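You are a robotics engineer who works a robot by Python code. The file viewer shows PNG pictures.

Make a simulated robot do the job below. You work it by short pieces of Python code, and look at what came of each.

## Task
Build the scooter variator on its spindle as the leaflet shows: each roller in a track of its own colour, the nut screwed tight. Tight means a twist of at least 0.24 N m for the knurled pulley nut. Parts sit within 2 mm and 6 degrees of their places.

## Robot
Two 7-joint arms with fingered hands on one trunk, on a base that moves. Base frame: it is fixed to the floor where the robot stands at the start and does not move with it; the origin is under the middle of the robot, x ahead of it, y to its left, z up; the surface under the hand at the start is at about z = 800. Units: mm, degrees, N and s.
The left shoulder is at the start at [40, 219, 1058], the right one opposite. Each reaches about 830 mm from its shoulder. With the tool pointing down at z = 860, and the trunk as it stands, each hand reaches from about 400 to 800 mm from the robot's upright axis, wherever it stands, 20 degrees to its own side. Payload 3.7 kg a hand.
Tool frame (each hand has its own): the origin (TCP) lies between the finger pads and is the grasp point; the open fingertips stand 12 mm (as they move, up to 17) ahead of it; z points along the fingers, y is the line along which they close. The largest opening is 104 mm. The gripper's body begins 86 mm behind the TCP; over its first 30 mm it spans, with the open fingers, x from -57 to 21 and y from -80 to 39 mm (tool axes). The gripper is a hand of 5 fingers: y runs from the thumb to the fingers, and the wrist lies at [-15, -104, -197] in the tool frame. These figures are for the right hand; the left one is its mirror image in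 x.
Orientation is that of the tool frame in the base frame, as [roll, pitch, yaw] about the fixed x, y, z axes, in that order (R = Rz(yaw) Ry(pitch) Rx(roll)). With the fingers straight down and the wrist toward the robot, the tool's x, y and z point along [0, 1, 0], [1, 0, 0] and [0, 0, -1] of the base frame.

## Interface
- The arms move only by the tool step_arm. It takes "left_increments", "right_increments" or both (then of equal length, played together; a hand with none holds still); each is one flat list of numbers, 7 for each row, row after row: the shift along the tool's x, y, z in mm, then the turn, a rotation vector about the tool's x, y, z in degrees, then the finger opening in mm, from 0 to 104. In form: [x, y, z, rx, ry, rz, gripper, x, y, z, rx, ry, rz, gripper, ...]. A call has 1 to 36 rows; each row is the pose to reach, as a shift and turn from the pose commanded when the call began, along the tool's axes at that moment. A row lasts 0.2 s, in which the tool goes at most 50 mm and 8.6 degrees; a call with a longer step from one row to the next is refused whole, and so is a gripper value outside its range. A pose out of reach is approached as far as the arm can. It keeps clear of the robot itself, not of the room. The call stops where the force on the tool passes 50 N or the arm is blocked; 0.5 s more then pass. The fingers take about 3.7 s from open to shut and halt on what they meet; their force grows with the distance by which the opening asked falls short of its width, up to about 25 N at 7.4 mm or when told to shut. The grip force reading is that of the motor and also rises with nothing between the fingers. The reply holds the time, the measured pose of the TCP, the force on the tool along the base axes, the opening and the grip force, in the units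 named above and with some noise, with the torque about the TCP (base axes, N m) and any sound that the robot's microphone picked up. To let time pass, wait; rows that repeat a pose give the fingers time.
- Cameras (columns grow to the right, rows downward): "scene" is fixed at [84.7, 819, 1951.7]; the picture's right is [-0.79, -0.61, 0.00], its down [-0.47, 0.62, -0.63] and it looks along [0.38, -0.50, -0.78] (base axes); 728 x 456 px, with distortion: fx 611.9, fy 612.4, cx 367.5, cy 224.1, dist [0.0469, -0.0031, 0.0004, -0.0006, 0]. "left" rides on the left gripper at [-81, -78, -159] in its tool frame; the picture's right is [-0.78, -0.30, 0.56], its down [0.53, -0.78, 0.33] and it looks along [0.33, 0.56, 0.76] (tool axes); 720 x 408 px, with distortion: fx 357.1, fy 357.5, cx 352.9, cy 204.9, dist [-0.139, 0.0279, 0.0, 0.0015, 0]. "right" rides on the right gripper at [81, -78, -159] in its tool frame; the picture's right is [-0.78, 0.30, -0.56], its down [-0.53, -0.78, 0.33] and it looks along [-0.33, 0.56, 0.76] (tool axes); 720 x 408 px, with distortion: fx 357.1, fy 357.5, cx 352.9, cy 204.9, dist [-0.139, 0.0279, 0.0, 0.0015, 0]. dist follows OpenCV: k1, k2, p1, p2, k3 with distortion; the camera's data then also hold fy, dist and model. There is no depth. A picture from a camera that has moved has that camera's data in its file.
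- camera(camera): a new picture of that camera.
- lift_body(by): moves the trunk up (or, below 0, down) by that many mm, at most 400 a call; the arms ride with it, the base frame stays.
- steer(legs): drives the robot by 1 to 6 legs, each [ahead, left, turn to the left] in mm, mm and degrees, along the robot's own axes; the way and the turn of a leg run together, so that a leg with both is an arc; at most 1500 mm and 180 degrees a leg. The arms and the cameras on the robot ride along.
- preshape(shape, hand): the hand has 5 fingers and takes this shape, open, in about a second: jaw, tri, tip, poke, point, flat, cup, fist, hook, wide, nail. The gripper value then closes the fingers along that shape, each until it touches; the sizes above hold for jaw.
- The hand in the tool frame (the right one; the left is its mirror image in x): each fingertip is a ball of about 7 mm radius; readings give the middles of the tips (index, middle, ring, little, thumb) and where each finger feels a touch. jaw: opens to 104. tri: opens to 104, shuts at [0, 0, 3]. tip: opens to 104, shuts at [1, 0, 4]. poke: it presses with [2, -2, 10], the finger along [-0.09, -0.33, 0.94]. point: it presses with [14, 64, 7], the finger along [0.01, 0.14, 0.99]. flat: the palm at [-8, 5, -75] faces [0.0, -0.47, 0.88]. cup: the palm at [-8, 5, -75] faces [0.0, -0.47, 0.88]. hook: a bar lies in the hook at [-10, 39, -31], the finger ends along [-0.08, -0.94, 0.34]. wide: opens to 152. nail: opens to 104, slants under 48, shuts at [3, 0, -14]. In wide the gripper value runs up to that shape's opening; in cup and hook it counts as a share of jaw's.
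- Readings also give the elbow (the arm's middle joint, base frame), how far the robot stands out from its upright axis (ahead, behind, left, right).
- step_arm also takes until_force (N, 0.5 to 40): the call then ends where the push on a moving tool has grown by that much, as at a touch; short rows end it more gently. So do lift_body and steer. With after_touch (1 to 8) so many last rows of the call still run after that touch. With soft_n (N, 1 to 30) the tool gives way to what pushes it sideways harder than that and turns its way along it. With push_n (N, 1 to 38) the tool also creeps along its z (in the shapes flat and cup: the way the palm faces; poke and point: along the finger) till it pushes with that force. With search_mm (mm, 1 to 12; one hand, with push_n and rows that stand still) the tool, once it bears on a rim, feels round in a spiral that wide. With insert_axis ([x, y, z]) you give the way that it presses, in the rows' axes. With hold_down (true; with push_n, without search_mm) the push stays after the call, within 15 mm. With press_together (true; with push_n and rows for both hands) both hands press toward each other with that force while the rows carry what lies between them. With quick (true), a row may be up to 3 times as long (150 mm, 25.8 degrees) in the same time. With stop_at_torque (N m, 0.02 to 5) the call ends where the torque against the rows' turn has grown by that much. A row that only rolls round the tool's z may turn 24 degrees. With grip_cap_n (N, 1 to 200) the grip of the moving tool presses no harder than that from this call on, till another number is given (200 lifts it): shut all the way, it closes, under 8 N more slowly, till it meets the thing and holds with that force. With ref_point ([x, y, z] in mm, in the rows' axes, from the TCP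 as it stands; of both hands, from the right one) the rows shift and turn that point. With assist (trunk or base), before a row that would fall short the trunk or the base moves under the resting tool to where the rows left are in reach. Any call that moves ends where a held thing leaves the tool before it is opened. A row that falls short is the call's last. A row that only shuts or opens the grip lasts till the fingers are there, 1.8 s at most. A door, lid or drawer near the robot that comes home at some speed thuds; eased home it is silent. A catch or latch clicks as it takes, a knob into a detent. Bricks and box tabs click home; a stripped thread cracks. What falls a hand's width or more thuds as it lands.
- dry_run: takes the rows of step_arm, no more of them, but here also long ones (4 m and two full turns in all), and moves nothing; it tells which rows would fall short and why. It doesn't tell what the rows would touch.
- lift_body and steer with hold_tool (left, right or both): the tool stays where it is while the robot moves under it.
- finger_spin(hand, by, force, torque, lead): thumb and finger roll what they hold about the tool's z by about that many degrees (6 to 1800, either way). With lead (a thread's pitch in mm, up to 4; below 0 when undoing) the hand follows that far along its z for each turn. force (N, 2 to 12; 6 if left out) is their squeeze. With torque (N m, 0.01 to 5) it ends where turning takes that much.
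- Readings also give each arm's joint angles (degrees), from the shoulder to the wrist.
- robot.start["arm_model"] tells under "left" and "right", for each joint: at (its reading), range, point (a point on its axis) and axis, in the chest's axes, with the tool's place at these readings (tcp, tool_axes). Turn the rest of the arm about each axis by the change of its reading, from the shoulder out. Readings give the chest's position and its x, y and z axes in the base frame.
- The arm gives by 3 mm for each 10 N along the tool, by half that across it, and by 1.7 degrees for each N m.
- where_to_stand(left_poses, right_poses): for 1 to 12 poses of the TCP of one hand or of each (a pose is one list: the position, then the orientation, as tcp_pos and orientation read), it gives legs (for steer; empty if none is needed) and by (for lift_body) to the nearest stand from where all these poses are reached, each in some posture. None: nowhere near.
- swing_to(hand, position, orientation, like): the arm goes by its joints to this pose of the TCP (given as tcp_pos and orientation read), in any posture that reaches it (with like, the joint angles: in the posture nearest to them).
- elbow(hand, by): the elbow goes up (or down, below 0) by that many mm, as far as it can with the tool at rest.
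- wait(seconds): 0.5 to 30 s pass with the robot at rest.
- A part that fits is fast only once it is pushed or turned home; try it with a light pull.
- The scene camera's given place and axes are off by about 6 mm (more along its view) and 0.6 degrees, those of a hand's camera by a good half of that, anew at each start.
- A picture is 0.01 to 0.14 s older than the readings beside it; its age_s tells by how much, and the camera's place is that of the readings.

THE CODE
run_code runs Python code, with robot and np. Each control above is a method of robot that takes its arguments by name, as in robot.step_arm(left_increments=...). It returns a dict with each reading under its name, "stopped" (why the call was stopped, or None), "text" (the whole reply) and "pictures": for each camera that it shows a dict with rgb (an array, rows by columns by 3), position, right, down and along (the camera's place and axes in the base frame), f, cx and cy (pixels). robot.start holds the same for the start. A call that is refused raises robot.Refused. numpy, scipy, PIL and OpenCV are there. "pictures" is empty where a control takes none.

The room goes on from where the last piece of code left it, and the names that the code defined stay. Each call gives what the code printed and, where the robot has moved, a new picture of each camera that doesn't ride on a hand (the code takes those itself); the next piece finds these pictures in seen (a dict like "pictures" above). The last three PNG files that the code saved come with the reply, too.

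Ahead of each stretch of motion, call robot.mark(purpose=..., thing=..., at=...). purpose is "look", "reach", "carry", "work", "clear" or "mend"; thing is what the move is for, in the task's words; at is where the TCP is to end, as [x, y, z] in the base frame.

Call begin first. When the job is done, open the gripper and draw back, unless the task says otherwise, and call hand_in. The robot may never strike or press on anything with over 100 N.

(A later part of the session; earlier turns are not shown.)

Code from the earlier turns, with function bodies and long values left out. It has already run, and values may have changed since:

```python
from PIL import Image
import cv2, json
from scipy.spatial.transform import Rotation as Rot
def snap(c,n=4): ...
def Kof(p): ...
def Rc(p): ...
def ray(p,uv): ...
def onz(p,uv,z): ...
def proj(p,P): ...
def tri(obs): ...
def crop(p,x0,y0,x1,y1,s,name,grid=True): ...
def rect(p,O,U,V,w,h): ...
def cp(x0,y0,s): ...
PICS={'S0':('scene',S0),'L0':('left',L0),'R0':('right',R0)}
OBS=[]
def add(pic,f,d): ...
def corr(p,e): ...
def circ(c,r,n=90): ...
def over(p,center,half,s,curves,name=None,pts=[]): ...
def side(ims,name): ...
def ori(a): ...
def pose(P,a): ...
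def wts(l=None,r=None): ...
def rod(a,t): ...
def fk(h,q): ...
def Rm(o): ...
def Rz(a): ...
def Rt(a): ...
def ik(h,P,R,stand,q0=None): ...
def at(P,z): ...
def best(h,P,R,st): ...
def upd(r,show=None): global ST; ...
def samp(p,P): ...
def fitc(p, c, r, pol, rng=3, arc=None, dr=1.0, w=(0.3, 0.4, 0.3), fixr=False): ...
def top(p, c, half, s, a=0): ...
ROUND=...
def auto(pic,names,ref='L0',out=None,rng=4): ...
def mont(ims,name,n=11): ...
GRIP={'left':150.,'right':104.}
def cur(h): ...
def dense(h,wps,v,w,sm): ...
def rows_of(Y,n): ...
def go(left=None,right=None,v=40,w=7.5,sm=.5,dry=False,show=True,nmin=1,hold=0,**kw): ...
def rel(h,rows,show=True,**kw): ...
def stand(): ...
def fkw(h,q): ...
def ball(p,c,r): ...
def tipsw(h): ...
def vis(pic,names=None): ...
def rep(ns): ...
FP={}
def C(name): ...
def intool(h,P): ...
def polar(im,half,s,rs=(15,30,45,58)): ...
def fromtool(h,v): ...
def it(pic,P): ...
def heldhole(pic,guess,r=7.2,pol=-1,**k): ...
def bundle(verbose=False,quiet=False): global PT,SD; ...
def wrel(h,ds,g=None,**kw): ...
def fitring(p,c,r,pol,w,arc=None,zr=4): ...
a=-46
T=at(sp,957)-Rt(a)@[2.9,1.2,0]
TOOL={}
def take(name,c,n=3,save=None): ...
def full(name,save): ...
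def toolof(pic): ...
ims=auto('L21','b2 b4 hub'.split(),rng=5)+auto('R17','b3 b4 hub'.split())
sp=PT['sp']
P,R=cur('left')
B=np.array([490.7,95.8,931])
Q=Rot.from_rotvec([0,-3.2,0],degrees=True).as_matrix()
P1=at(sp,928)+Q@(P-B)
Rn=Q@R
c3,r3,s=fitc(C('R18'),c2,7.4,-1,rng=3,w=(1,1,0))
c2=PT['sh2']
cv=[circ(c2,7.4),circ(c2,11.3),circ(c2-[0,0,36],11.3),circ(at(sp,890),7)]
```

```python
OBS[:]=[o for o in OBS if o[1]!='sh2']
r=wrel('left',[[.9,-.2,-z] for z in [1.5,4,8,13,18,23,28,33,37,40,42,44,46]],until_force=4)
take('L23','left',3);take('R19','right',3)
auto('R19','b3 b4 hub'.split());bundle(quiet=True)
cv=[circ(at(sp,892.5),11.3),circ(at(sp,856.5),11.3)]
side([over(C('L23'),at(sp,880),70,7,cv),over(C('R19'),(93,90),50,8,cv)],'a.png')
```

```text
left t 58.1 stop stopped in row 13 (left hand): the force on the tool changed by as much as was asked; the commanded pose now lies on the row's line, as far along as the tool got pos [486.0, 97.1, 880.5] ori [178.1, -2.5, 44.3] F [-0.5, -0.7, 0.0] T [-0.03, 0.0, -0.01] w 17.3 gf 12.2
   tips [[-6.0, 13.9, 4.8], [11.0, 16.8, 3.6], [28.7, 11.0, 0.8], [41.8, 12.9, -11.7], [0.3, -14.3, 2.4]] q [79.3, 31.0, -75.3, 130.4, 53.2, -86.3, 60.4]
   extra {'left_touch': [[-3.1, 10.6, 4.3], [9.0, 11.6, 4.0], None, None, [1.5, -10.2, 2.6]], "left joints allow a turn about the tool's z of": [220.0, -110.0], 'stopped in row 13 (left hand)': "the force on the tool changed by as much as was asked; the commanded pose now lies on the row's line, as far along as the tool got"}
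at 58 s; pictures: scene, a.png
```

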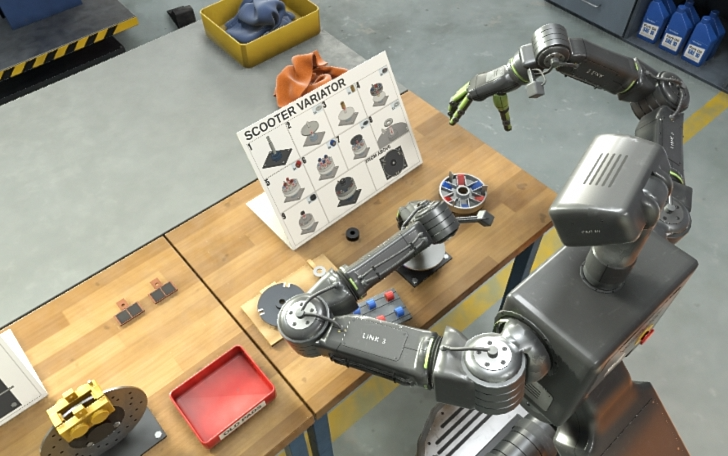

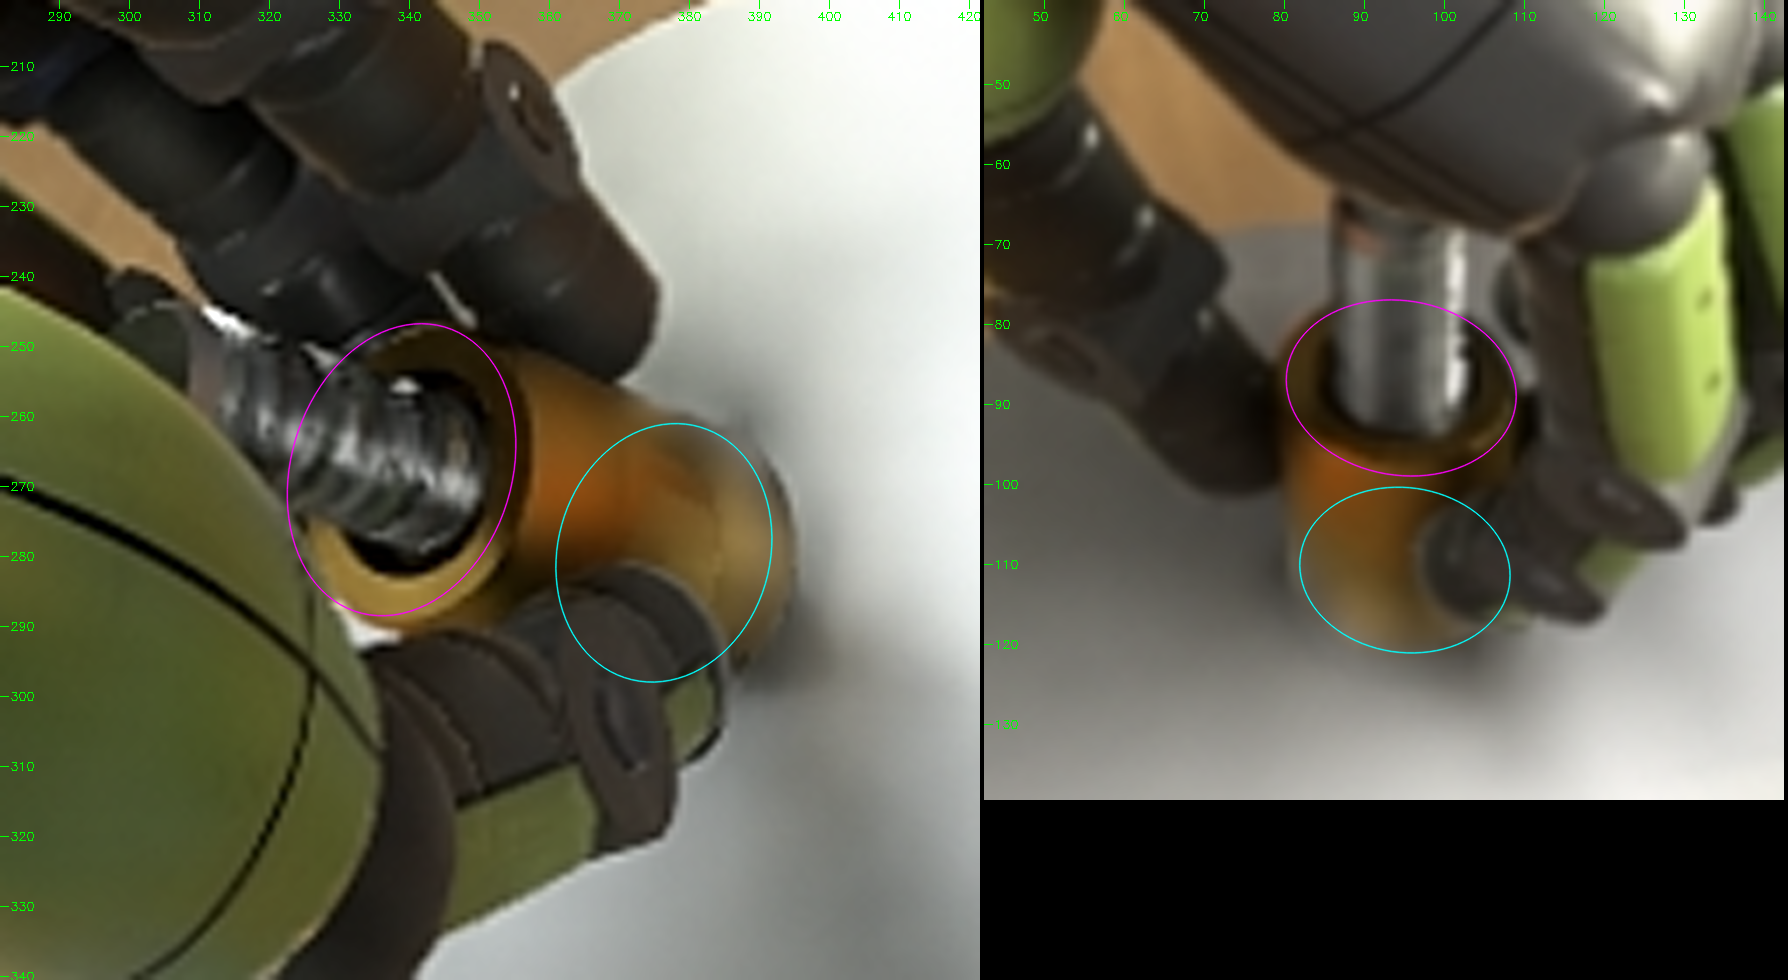

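```python
h=PT['hub'];print(h)
def pol(c,r,a,z,t=0): return np.array([c[0]+r*np.cos(np.radians(a))-t*np.sin(np.radians(a)),c[1]+r*np.sin(np.radians(a))+t*np.cos(np.radians(a)),z])
over(C('L21'),h,72,8,[circ(h,11.6),circ(h,15.5),circ(h-[0,0,2],58),circ(h-[0,0,18],58),circ(h-[0,0,15],15.5)],'a.png')
Image.fromarray(polar(top(C('R15'),h-[0,0,2],72,7),72,7)).save('b.png')
tc=np.mean([PT[k] for k in 'tFL tFR tNL tNR'.split()],0);ta=np.degrees(np.arctan2(*(PT['tFL']+PT['tNL']-PT['tFR']-PT['tNR'])[[1,0]]));print(tc,ta)
side([top(C(k),at(tc,815),75,4,ta) for k in ('L1','R1','R0')],'c.png')
```

```text
[ 506.81061107 -119.35526791  831.34896012]
a.png crop 414 4 8
[480.90827397 274.45654931 808.04620651] 63.878079761677654
at 58 s; pictures: a.png, b.png, c.png
```

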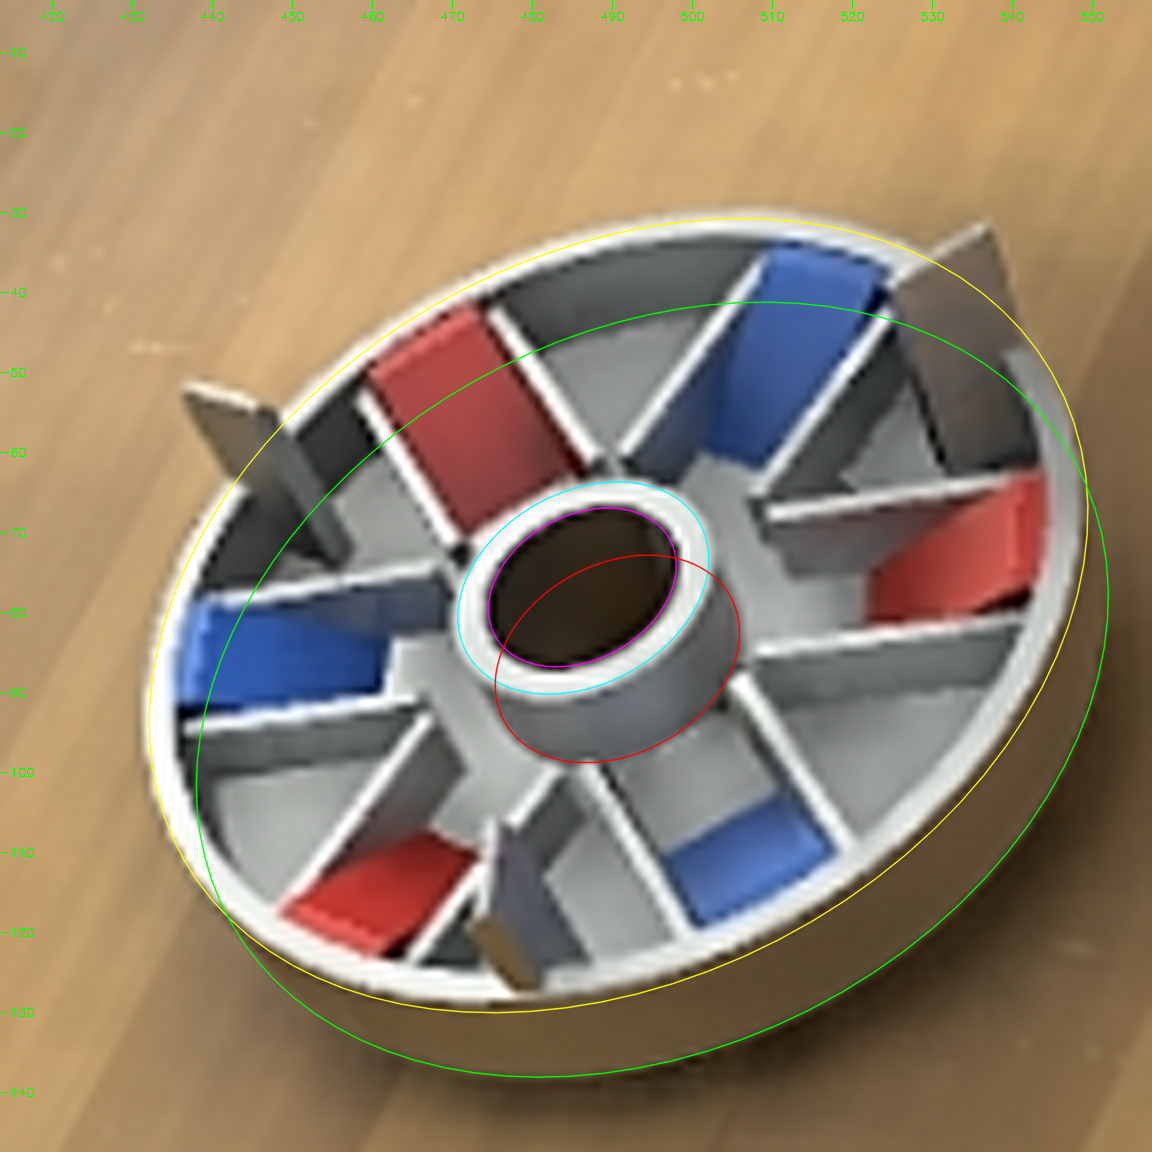

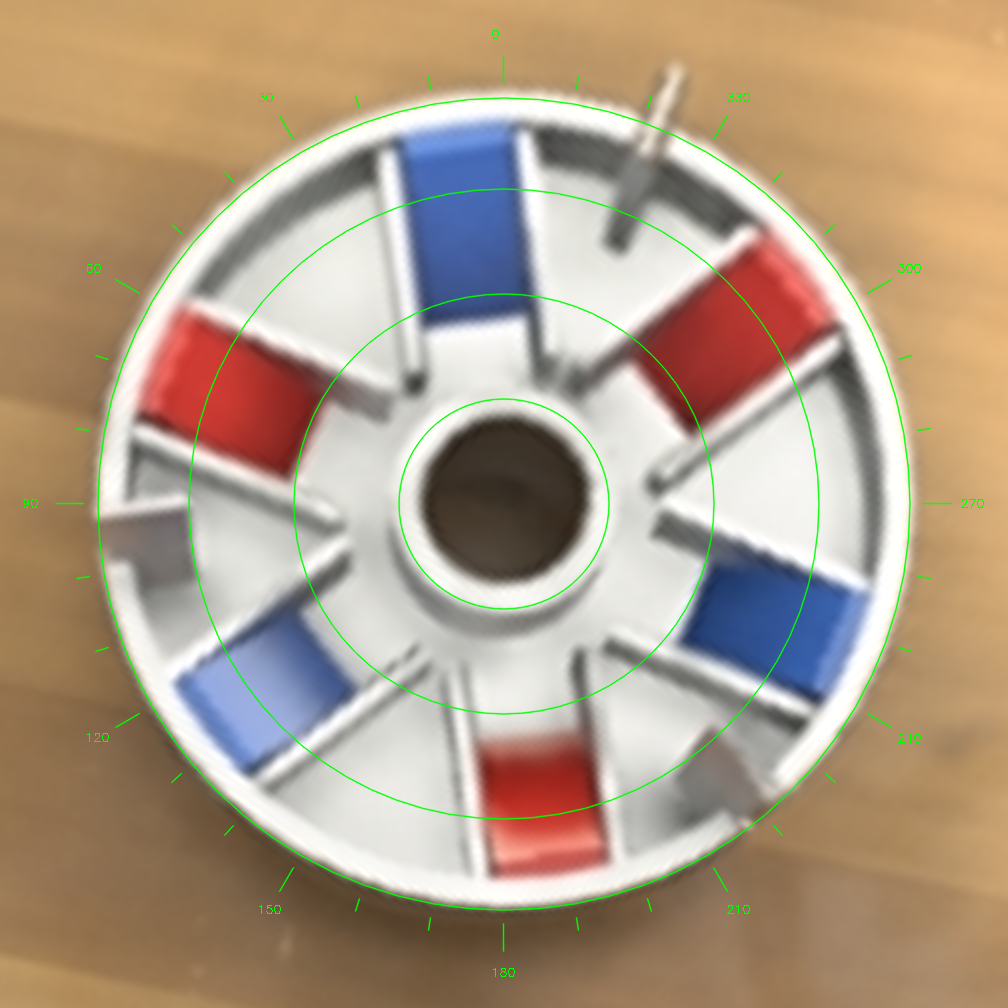

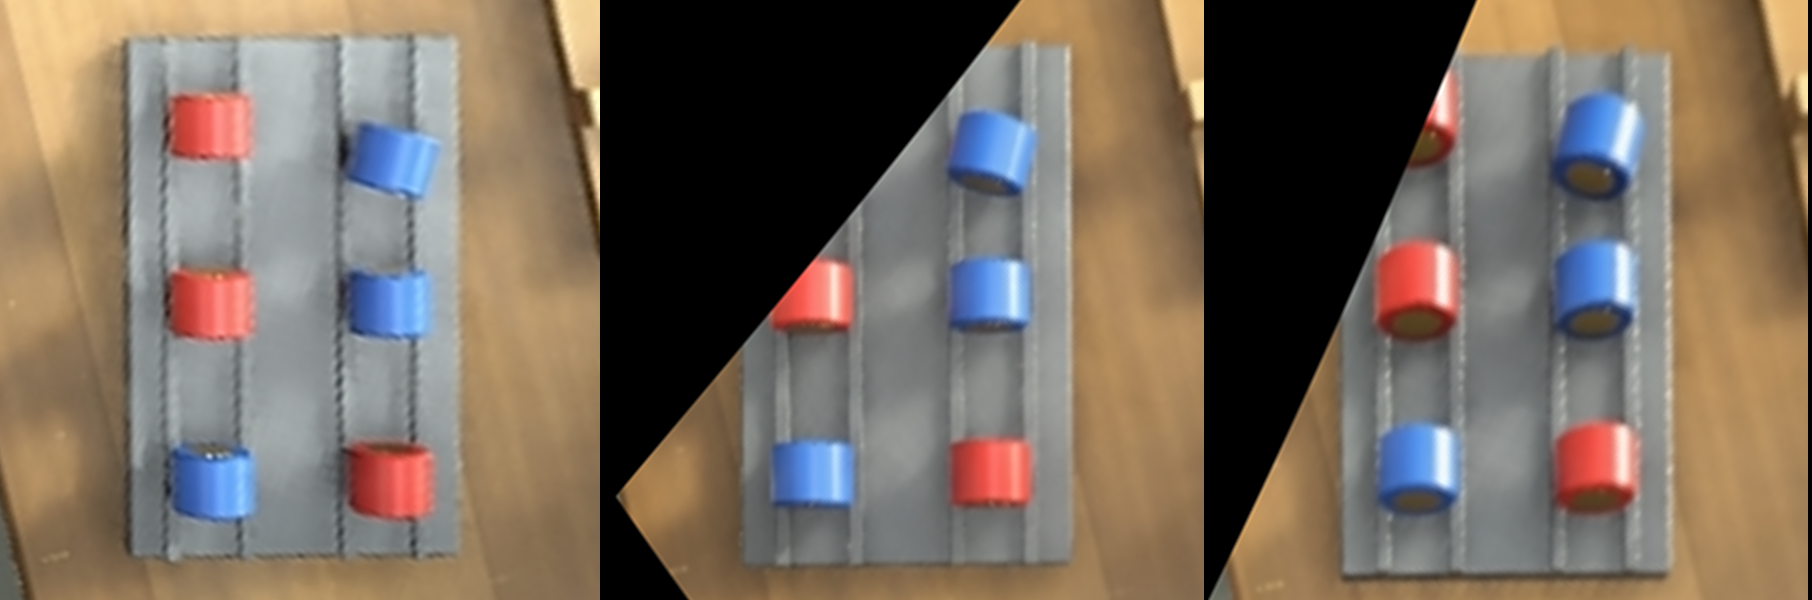

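```python
P,R=cur('left'); h=PT['hub']; aR=-53
TR=h-Rt(aR)@[-7,4,0]
lw=[(at(P,950),-46,50),([490,190,985],-55,70),([495,335,985],-72,100)]
rw=[([502,-125,1000],5),(at(TR,900),aR),(at(TR,885),aR)]
go(left=lw,right=rw,v=30,dry=True)
robot.mark(purpose='clear',thing='sleeve',at=[495,335,985])
r=rel('left',[[0,0,0,0,0,0,44]],show=False)
robot.mark(purpose='reach',thing='movable pulley face',at=[TR[0],TR[1],822])
r=go(left=lw,right=rw,v=30)
r=upd(robot.preshape(shape='wide',hand='right'),'right');GRIP['right']=152
take('L24','left',3,'a.png');take('R20','right',3,'b.png')
```

```text
13 rows: every row is in reach
left fingertips at the last pose, as now bent (base frame): [[494.0, 321.0, 981.0], [511.0, 323.0, 981.0], [525.0, 334.0, 984.0], [539.0, 337.0, 997.0], [491.0, 350.0, 983.0]]
right fingertips at the last pose, as now bent (base frame): [[552.0, -154.0, 883.0], [539.0, -165.0, 882.0], [525.0, -175.0, 886.0], [512.0, -182.0, 905.0], [476.0, -64.0, 884.0]]
left t 63.1 stop None pos [495.4, 334.1, 984.2] ori [179.4, 0.0, 17.9] F [-0.4, 0.3, 0.0] T [-0.01, 0.01, 0.01] w 95.1 gf 0.0
   tips [[-5.3, 56.7, 2.9], [11.1, 57.1, 3.7], [27.6, 58.0, 0.0], [43.6, 55.6, -19.3], [-0.3, -56.9, 2.3]] q [74.5, 78.9, -45.8, 124.6, 112.3, -78.5, -11.5]
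right t 63.1 stop None pos [511.7, -110.9, 885.1] ori [-180.0, 0.0, 37.0] F [0.6, 0.2, 0.7] T [-0.02, 0.01, -0.02] w 103.8 gf 0.1
   tips [[6.2, 57.5, 2.1], [-11.5, 59.0, 4.0], [-27.9, 58.9, 0.7], [-43.1, 57.2, -19.0], [0.2, -59.0, 1.7]] q [102.0, 40.8, -99.0, 120.0, -115.2, 102.5, -62.7]
   extra {"left joints allow a turn about the tool's z of": [170.0, -180.0], "right joints allow a turn about the tool's z of": [270.0, -80.0]}
right t 64.0 stop None pos [511.6, -110.8, 885.2] ori [-180.0, 0.0, 37.0] F [0.1, 1.0, -1.0] T [0.01, -0.03, -0.01] w 150.1 gf 0.0
   tips [[5.8, 81.8, -13.0], [-10.7, 82.1, -11.6], [-28.4, 81.8, -14.9], [-44.8, 75.3, -35.3], [0.1, -83.2, -15.3]] q [102.0, 40.8, -99.0, 120.0, -115.2, 102.5, -62.7]
at 64 s; pictures: scene, a.png, b.png
```

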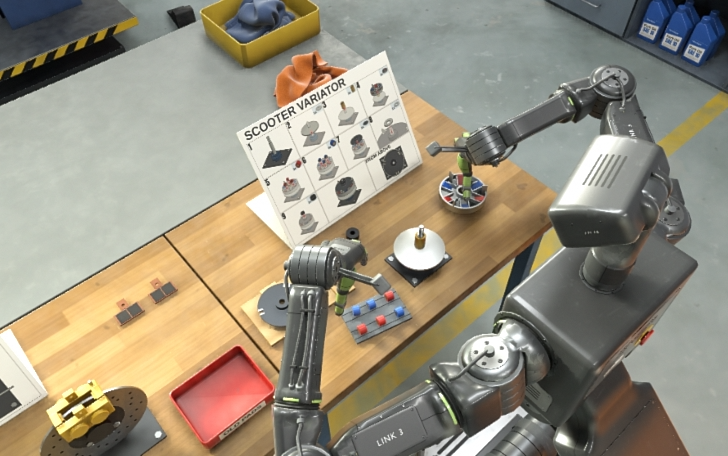

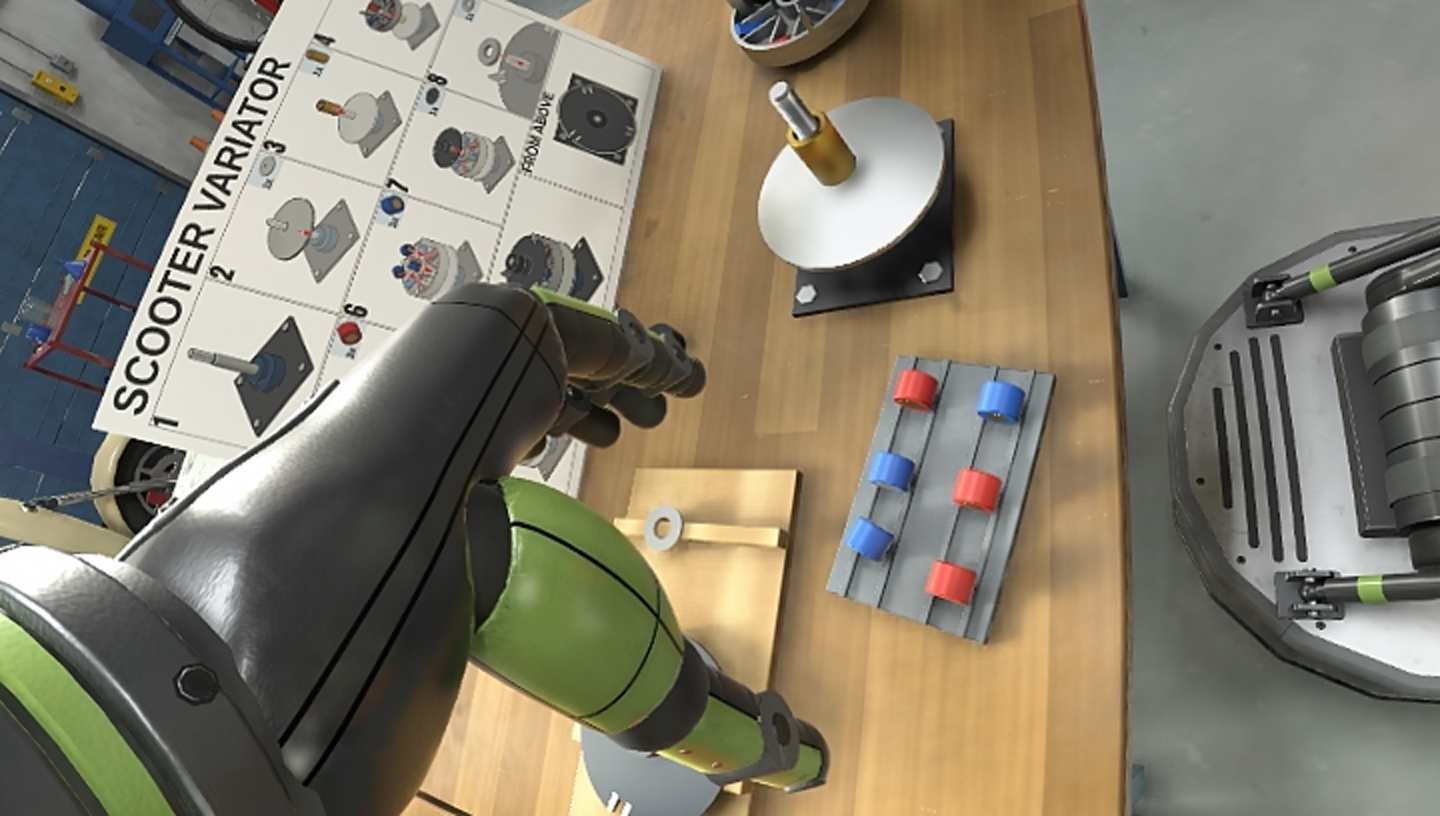

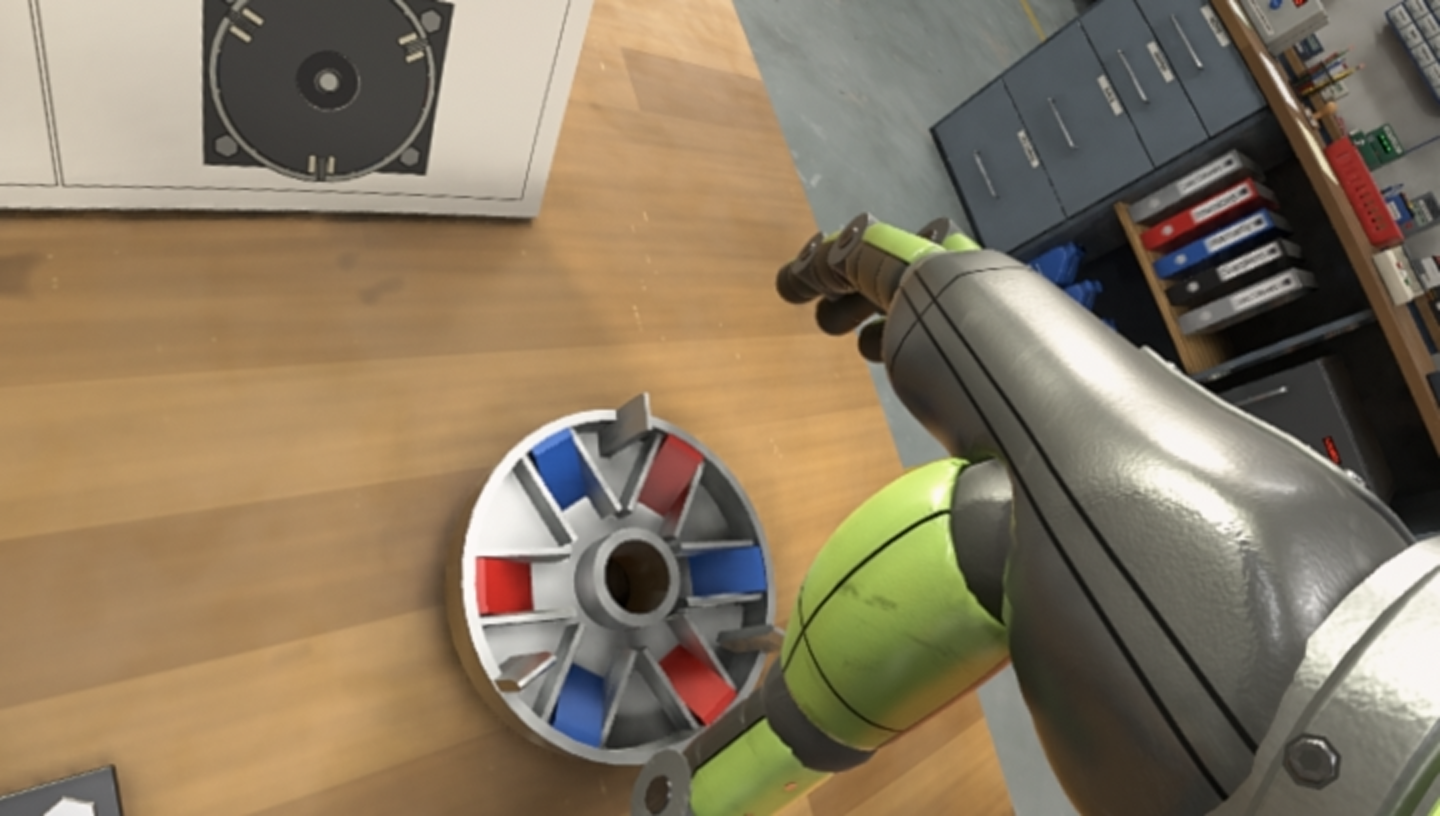

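```python
ROUND['hub']=(11.7,-1)
ims=auto('R20',['hub'],rng=6)+auto('L24','b1 b2 sp tFL tFR tNL tNR bNR bFR'.split(),'L1');mont(ims,'c.png')
add('R20',cp(0,0,2),dict(pFR=(112,766),lB=(538,217),k3=(603,66)));add('L15',cp(0,0,2),dict(lB=(749,133)));add('R12',cp(0,0,2),dict(lB=(672,501)));add('L21',cp(0,0,2),dict(lB=(783,135)))
bundle();rep('hub sp pFR lB');h=PT['hub'];sp=PT['sp'];print(intool('right',h),FP['R20'])
def facemodel(h,rib,zw=-4,zf=-15.5,zr=-0.7,zt=22):
    z=h[2];cv=[circ(h,11.7),circ(h,15.7),circ(h+[0,0,zr],58),circ(h+[0,0,zr],55)]
    for k in range(6):
        a=rib+30+60*k
        for s in(-1,1): cv.append(np.array([pol(h,54,a,z+zw,8.6*s),pol(h,21,a,z+zw,8.6*s),pol(h,21,a,z+zf,8.6*s)]))
    for k in range(3):
        a=rib+120*k; cv.append(np.array([pol(h,45,a,z+zf),pol(h,45,a,z+zt),pol(h,58,a,z+zt),pol(h,58,a,z+zr)]))
    return cv
cv=facemodel(h,337.5)
side([over(C('R20'),h,105,4,cv),over(C('L21'),h,70,6,cv)],'a.png')
tr=tipsw('right');over(C('R20'),tr[0],40,8,[ball(C('R20'),t,6.3) for t in tr],'b.png');
```

```text
scene [-1.45 -0.98 11.02 -0.06  0.16  0.83] [2.93 3.06 2.63 0.13 0.12 0.1 ]
left [-1.66 -1.3  -4.86 -0.13 -0.48  0.08] [1.12 0.92 1.49 0.09 0.09 0.09]
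right [-1.14  2.34  6.05 -0.11 -0.01 -0.19] [1.16 0.97 1.56 0.1  0.12 0.09]
hub [ 506.2 -119.   832. ] [('R0', -0.0, 0.0), ('S0', 0.1, 0.2), ('L15', 0.1, -0.0), ('R12', 0.3, -0.4), ('R15', -0.1, -0.0), ('L21', 0.3, -0.0), ('R17', -0.1, -0.0), ('L22', 0.0, 0.1), ('R18', -0.0, -0.1), ('R19', -0.0, -0.0), ('R20', 0.3, -0.4)]
sp [490.2  98.1 923.5] [('R0', 0.1, 0.2), ('L0', -0.1, -0.1), ('S0', 0.1, -0.0), ('R1', -0.1, -0.2), ('R3', -0.1, -0.2), ('L18', 0.8, -0.1), ('L24', -0.3, 0.1)]
pFR [525.2  30.  807.8] [('R12', 0.2, 0.4), ('R0', -0.1, -0.4), ('L0', -0.0, -0.0), ('R20', -0.0, 0.2)]
lB [ 648.  -158.8  810.5] [('R20', -0.3, -0.1), ('L15', -0.0, -0.3), ('R12', -0.8, 0.9), ('L21', -0.5, -0.0)]
[-9.27510298  3.27556602 53.19411758] [-0.11225977 -0.64032635 -0.47738639  0.05589704 -0.04430847 -0.06409886]
b.png crop 355 104 8
at 64 s; pictures: c.png, a.png, b.png
```

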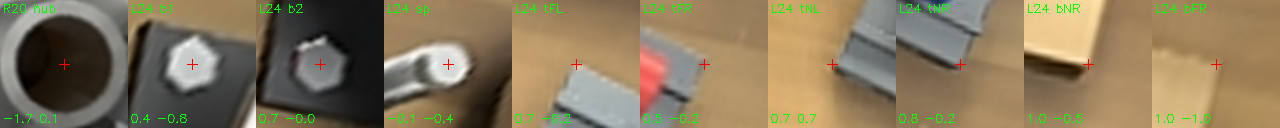

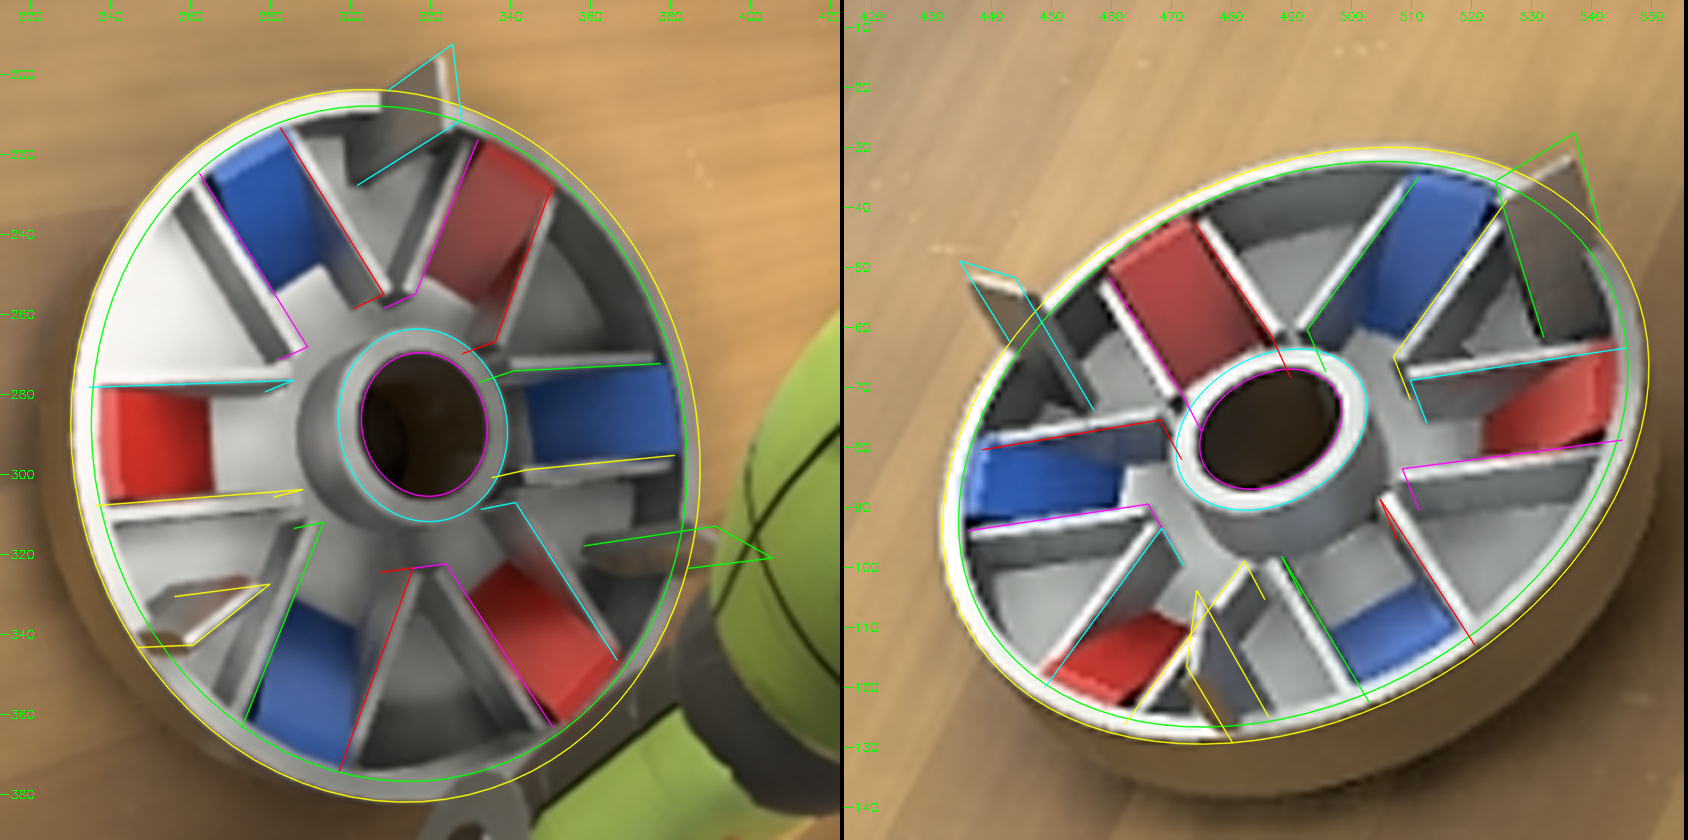

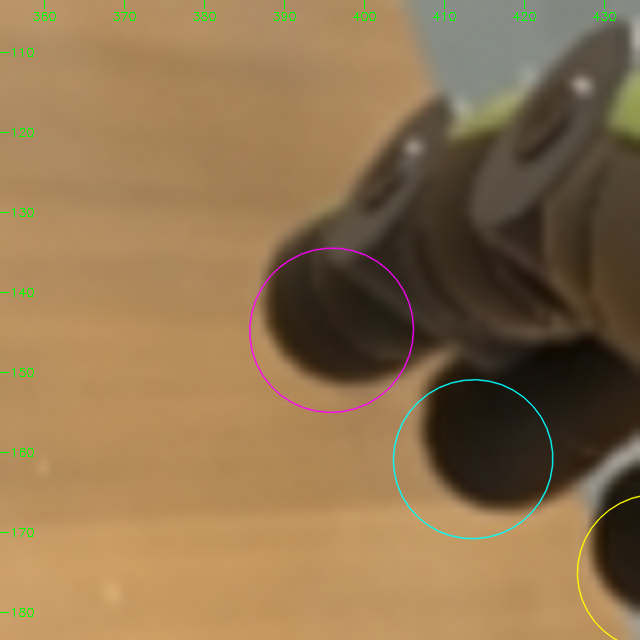

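```python
P,R=cur('right');T=P+R@[-2,-2.5,0]
robot.mark(purpose='reach',thing='movable pulley face',at=[T[0],T[1],822])
r=go(right=[(at(T,865),aR,138),(at(T,822),aR,134)],v=20)
take('R21','right',1); c2,r2,s=fitc(C('R21'),h,11.7,-1,rng=6);print(c2,r2,s,intool('right',c2))
assert np.linalg.norm(c2-h)<4 and s>.25 and 'right_touch' not in r
r=rel('right',[[0,0,0,0,0,0,94]],grip_cap_n=200)
take('R22','right',2);c2=heldhole('R22',[-7,5,-10],11.7,rng=6); i1=over(C('R22'),c2,150,3,facemodel(c2,337.5,zt=19))
robot.mark(purpose='carry',thing='movable pulley face',at=[490,103,877])
r=rel('right',[[0,0,-z,0,0,0,94] for z in (1,3,6,9)])
take('R23','right',2);c2=heldhole('R23',[-7,5,-10],11.7,rng=6)
side([i1,over(C('R23'),c2,150,3,facemodel(c2,337.5,zt=19))],'a.png')
```

```text
right t 65.5 stop None pos [510.0, -110.8, 822.2] ori [-180.0, 0.1, 37.0] F [0.7, -0.2, 0.8] T [0.02, 0.0, -0.04] w 133.2 gf 0.0
   tips [[6.9, 70.6, -4.9], [-10.6, 71.9, -6.1], [-27.1, 74.4, -8.3], [-43.7, 71.2, -29.7], [0.3, -70.3, -5.2]] q [95.0, 40.2, -103.8, 120.4, -123.5, 98.7, -58.3]
   extra {"right joints allow a turn about the tool's z of": [260.0, -80.0]}
[ 505.45858057 -118.61815078  832.00588242] 12.04698311555512 0.6333807520783034 [-8.34912121  3.5107584  -9.79132538]
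right t 66.8 stop None pos [509.1, -110.9, 823.6] ori [179.8, 0.0, 37.0] F [0.6, 0.9, 1.9] T [-0.03, -0.02, 0.01] w 109.1 gf 24.5
   tips [[5.4, 60.1, 1.3], [-10.8, 59.8, 3.3], [-28.1, 55.5, 0.0], [-43.0, 53.1, -17.6], [0.9, -60.2, -0.3]] q [95.2, 40.2, -103.8, 120.4, -123.5, 98.8, -58.2]
   extra {'left_mean force': [-0.02, 0.05, 0.09], 'right_mean force': [0.52, -0.25, 0.43], 'right_touch': [[5.8, 53.0, -5.5], [-10.4, 55.9, 3.3], [-27.0, 52.0, 0.0], None, [0.1, -55.7, -4.8]], "right joints allow a turn about the tool's z of": [260.0, -80.0]}
hole [ 503.2 -113.7  833.6] tool [ -6.4  -1.3 -10. ] r 11.9 s 0.66 px [373.8 272.3]
right t 68.1 stop None pos [509.1, -109.7, 831.0] ori [180.0, 0.0, 36.9] F [0.0, 0.6, -2.5] T [0.02, -0.02, 0.0] w 97.8 gf 15.2
   tips [[7.2, 61.5, 0.1], [-10.6, 62.0, 3.2], [-27.1, 57.8, 0.0], [-43.0, 53.1, -17.6], [-0.9, -59.7, 0.7]] q [96.0, 40.4, -103.0, 120.8, -122.2, 99.5, -58.7]
   extra {'right_touch': [[5.9, 54.7, -4.5], [-10.0, 58.0, 2.8], [-25.8, 54.7, -1.1], None, [0.3, -54.0, -4.3]], "right joints allow a turn about the tool's z of": [260.0, -80.0]}
hole [ 503.1 -114.2  841. ] tool [ -7.5   0.  -10. ] r 12.1 s 0.65 px [372.7 269.6]
at 68 s; pictures: scene, a.png
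```

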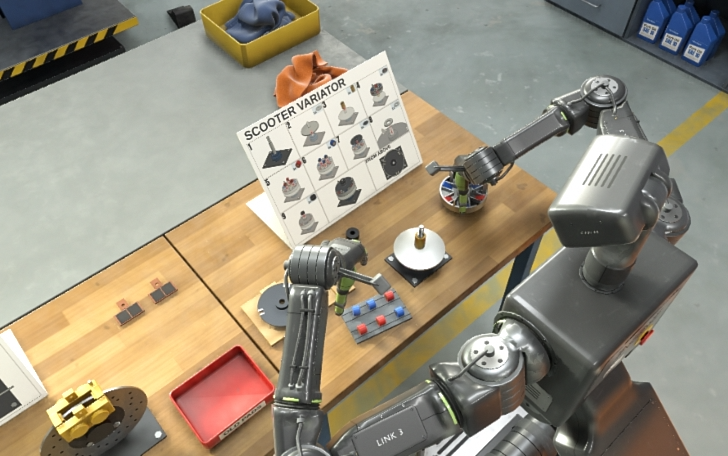

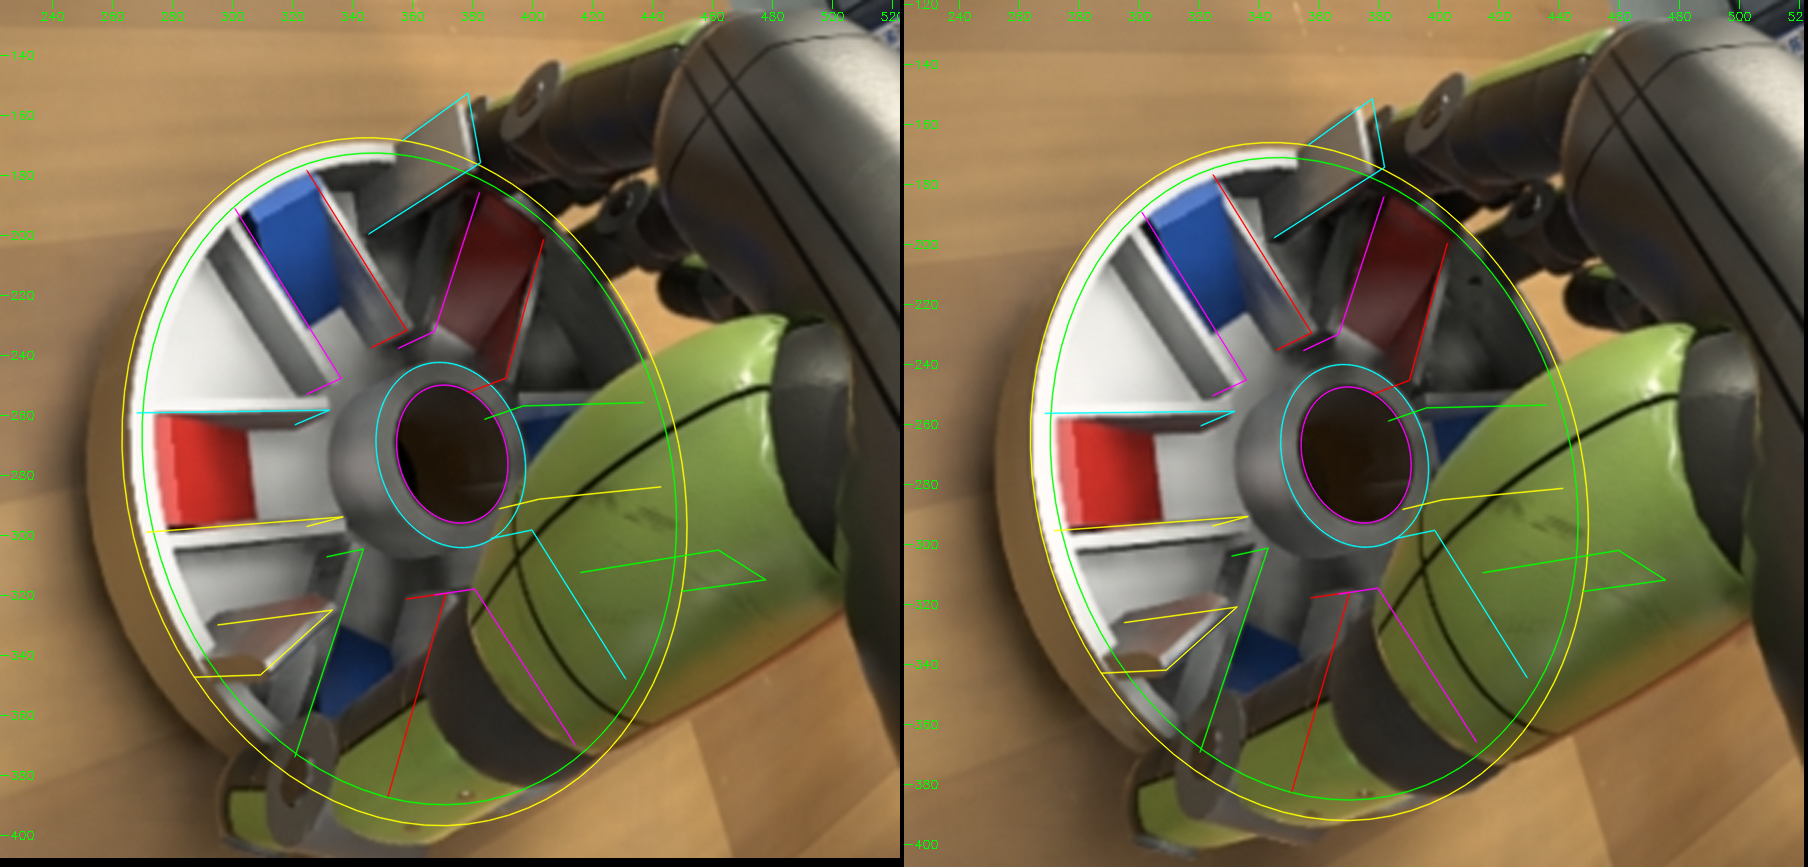

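```python
px0=proj(C('R23'),c2)[0]
r=rel('right',[[0,0,-z,0,0,0,88] for z in (2,6,11,16)])
take('R24','right',2);c2=heldhole('R24',[-7.5,0,-10],11.7,rng=4)
assert np.linalg.norm(proj(C('R24'),c2)[0]-px0)<3
aR=17.5;TR=at(sp,955)-Rt(aR)@[-8,.5,0]
P,R=cur('right')
rw=[(at(P,880),-53),(at(.6*P+.4*TR,968),-15),(at(TR,970),aR),(TR,aR)]
d=go(right=rw,v=24,w=6,sm=.9,dry=True); assert 'every row' in d['text']
r=go(right=rw,v=24,w=6,sm=.9)
take('R25','right',3,'a.png');take('L25','left',3,'b.png')
c2=heldhole('R25',[-7.5,0,-10],11.7,rng=4)
```

```text
right t 69.5 stop None pos [508.8, -110.3, 847.3] ori [-179.9, 0.0, 37.0] F [0.0, 1.2, -3.5] T [0.02, -0.04, -0.03] w 99.1 gf 25.2
   tips [[7.2, 61.5, 0.1], [-11.0, 63.0, 2.6], [-27.7, 59.5, 1.3], [-43.0, 53.1, -17.6], [-0.2, -59.0, 1.4]] q [97.7, 40.7, -101.7, 121.0, -120.2, 100.5, -59.8]
   extra {'right_touch': [[5.9, 54.8, -3.2], [-9.9, 58.1, 2.4], [-26.7, 53.4, 1.6], None, [0.4, -53.6, -3.1]], "right joints allow a turn about the tool's z of": [260.0, -80.0]}
hole [ 504.3 -115.6  857.3] tool [ -6.8   1.5 -10. ] r 12.0 s 0.47 px [372.5 269.6]
17 rows: every row is in reach
right fingertips at the last pose, as now bent (base frame): [[544.0, 131.0, 954.0], [551.0, 114.0, 952.0], [552.0, 98.0, 954.0], [551.0, 81.0, 972.0], [431.0, 88.0, 953.0]]
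right t 73.4 stop None pos [486.4, 105.4, 954.6] ori [-179.9, 0.3, 107.4] F [-0.3, 0.2, -2.9] T [0.06, 0.01, 0.0] w 99.1 gf 25.3
   tips [[7.4, 61.2, 1.6], [-11.4, 62.0, 3.4], [-27.0, 57.5, 1.0], [-43.0, 53.1, -17.6], [0.2, -60.3, 1.5]] q [106.0, 25.3, -86.2, 122.5, -107.1, 78.3, -108.2]
   extra {'right_touch': [[5.8, 55.2, -4.7], [-9.9, 57.9, 2.2], [-26.1, 53.9, 1.0], None, [-1.2, -54.2, -3.7]], "right joints allow a turn about the tool's z of": [340.0, -40.0]}
hole [489.1  98.6 964.6] tool [ -7.3   0.6 -10. ] r 12.0 s 0.7 px [372.9 270.3]
at 73 s; pictures: scene, a.png, b.png
```

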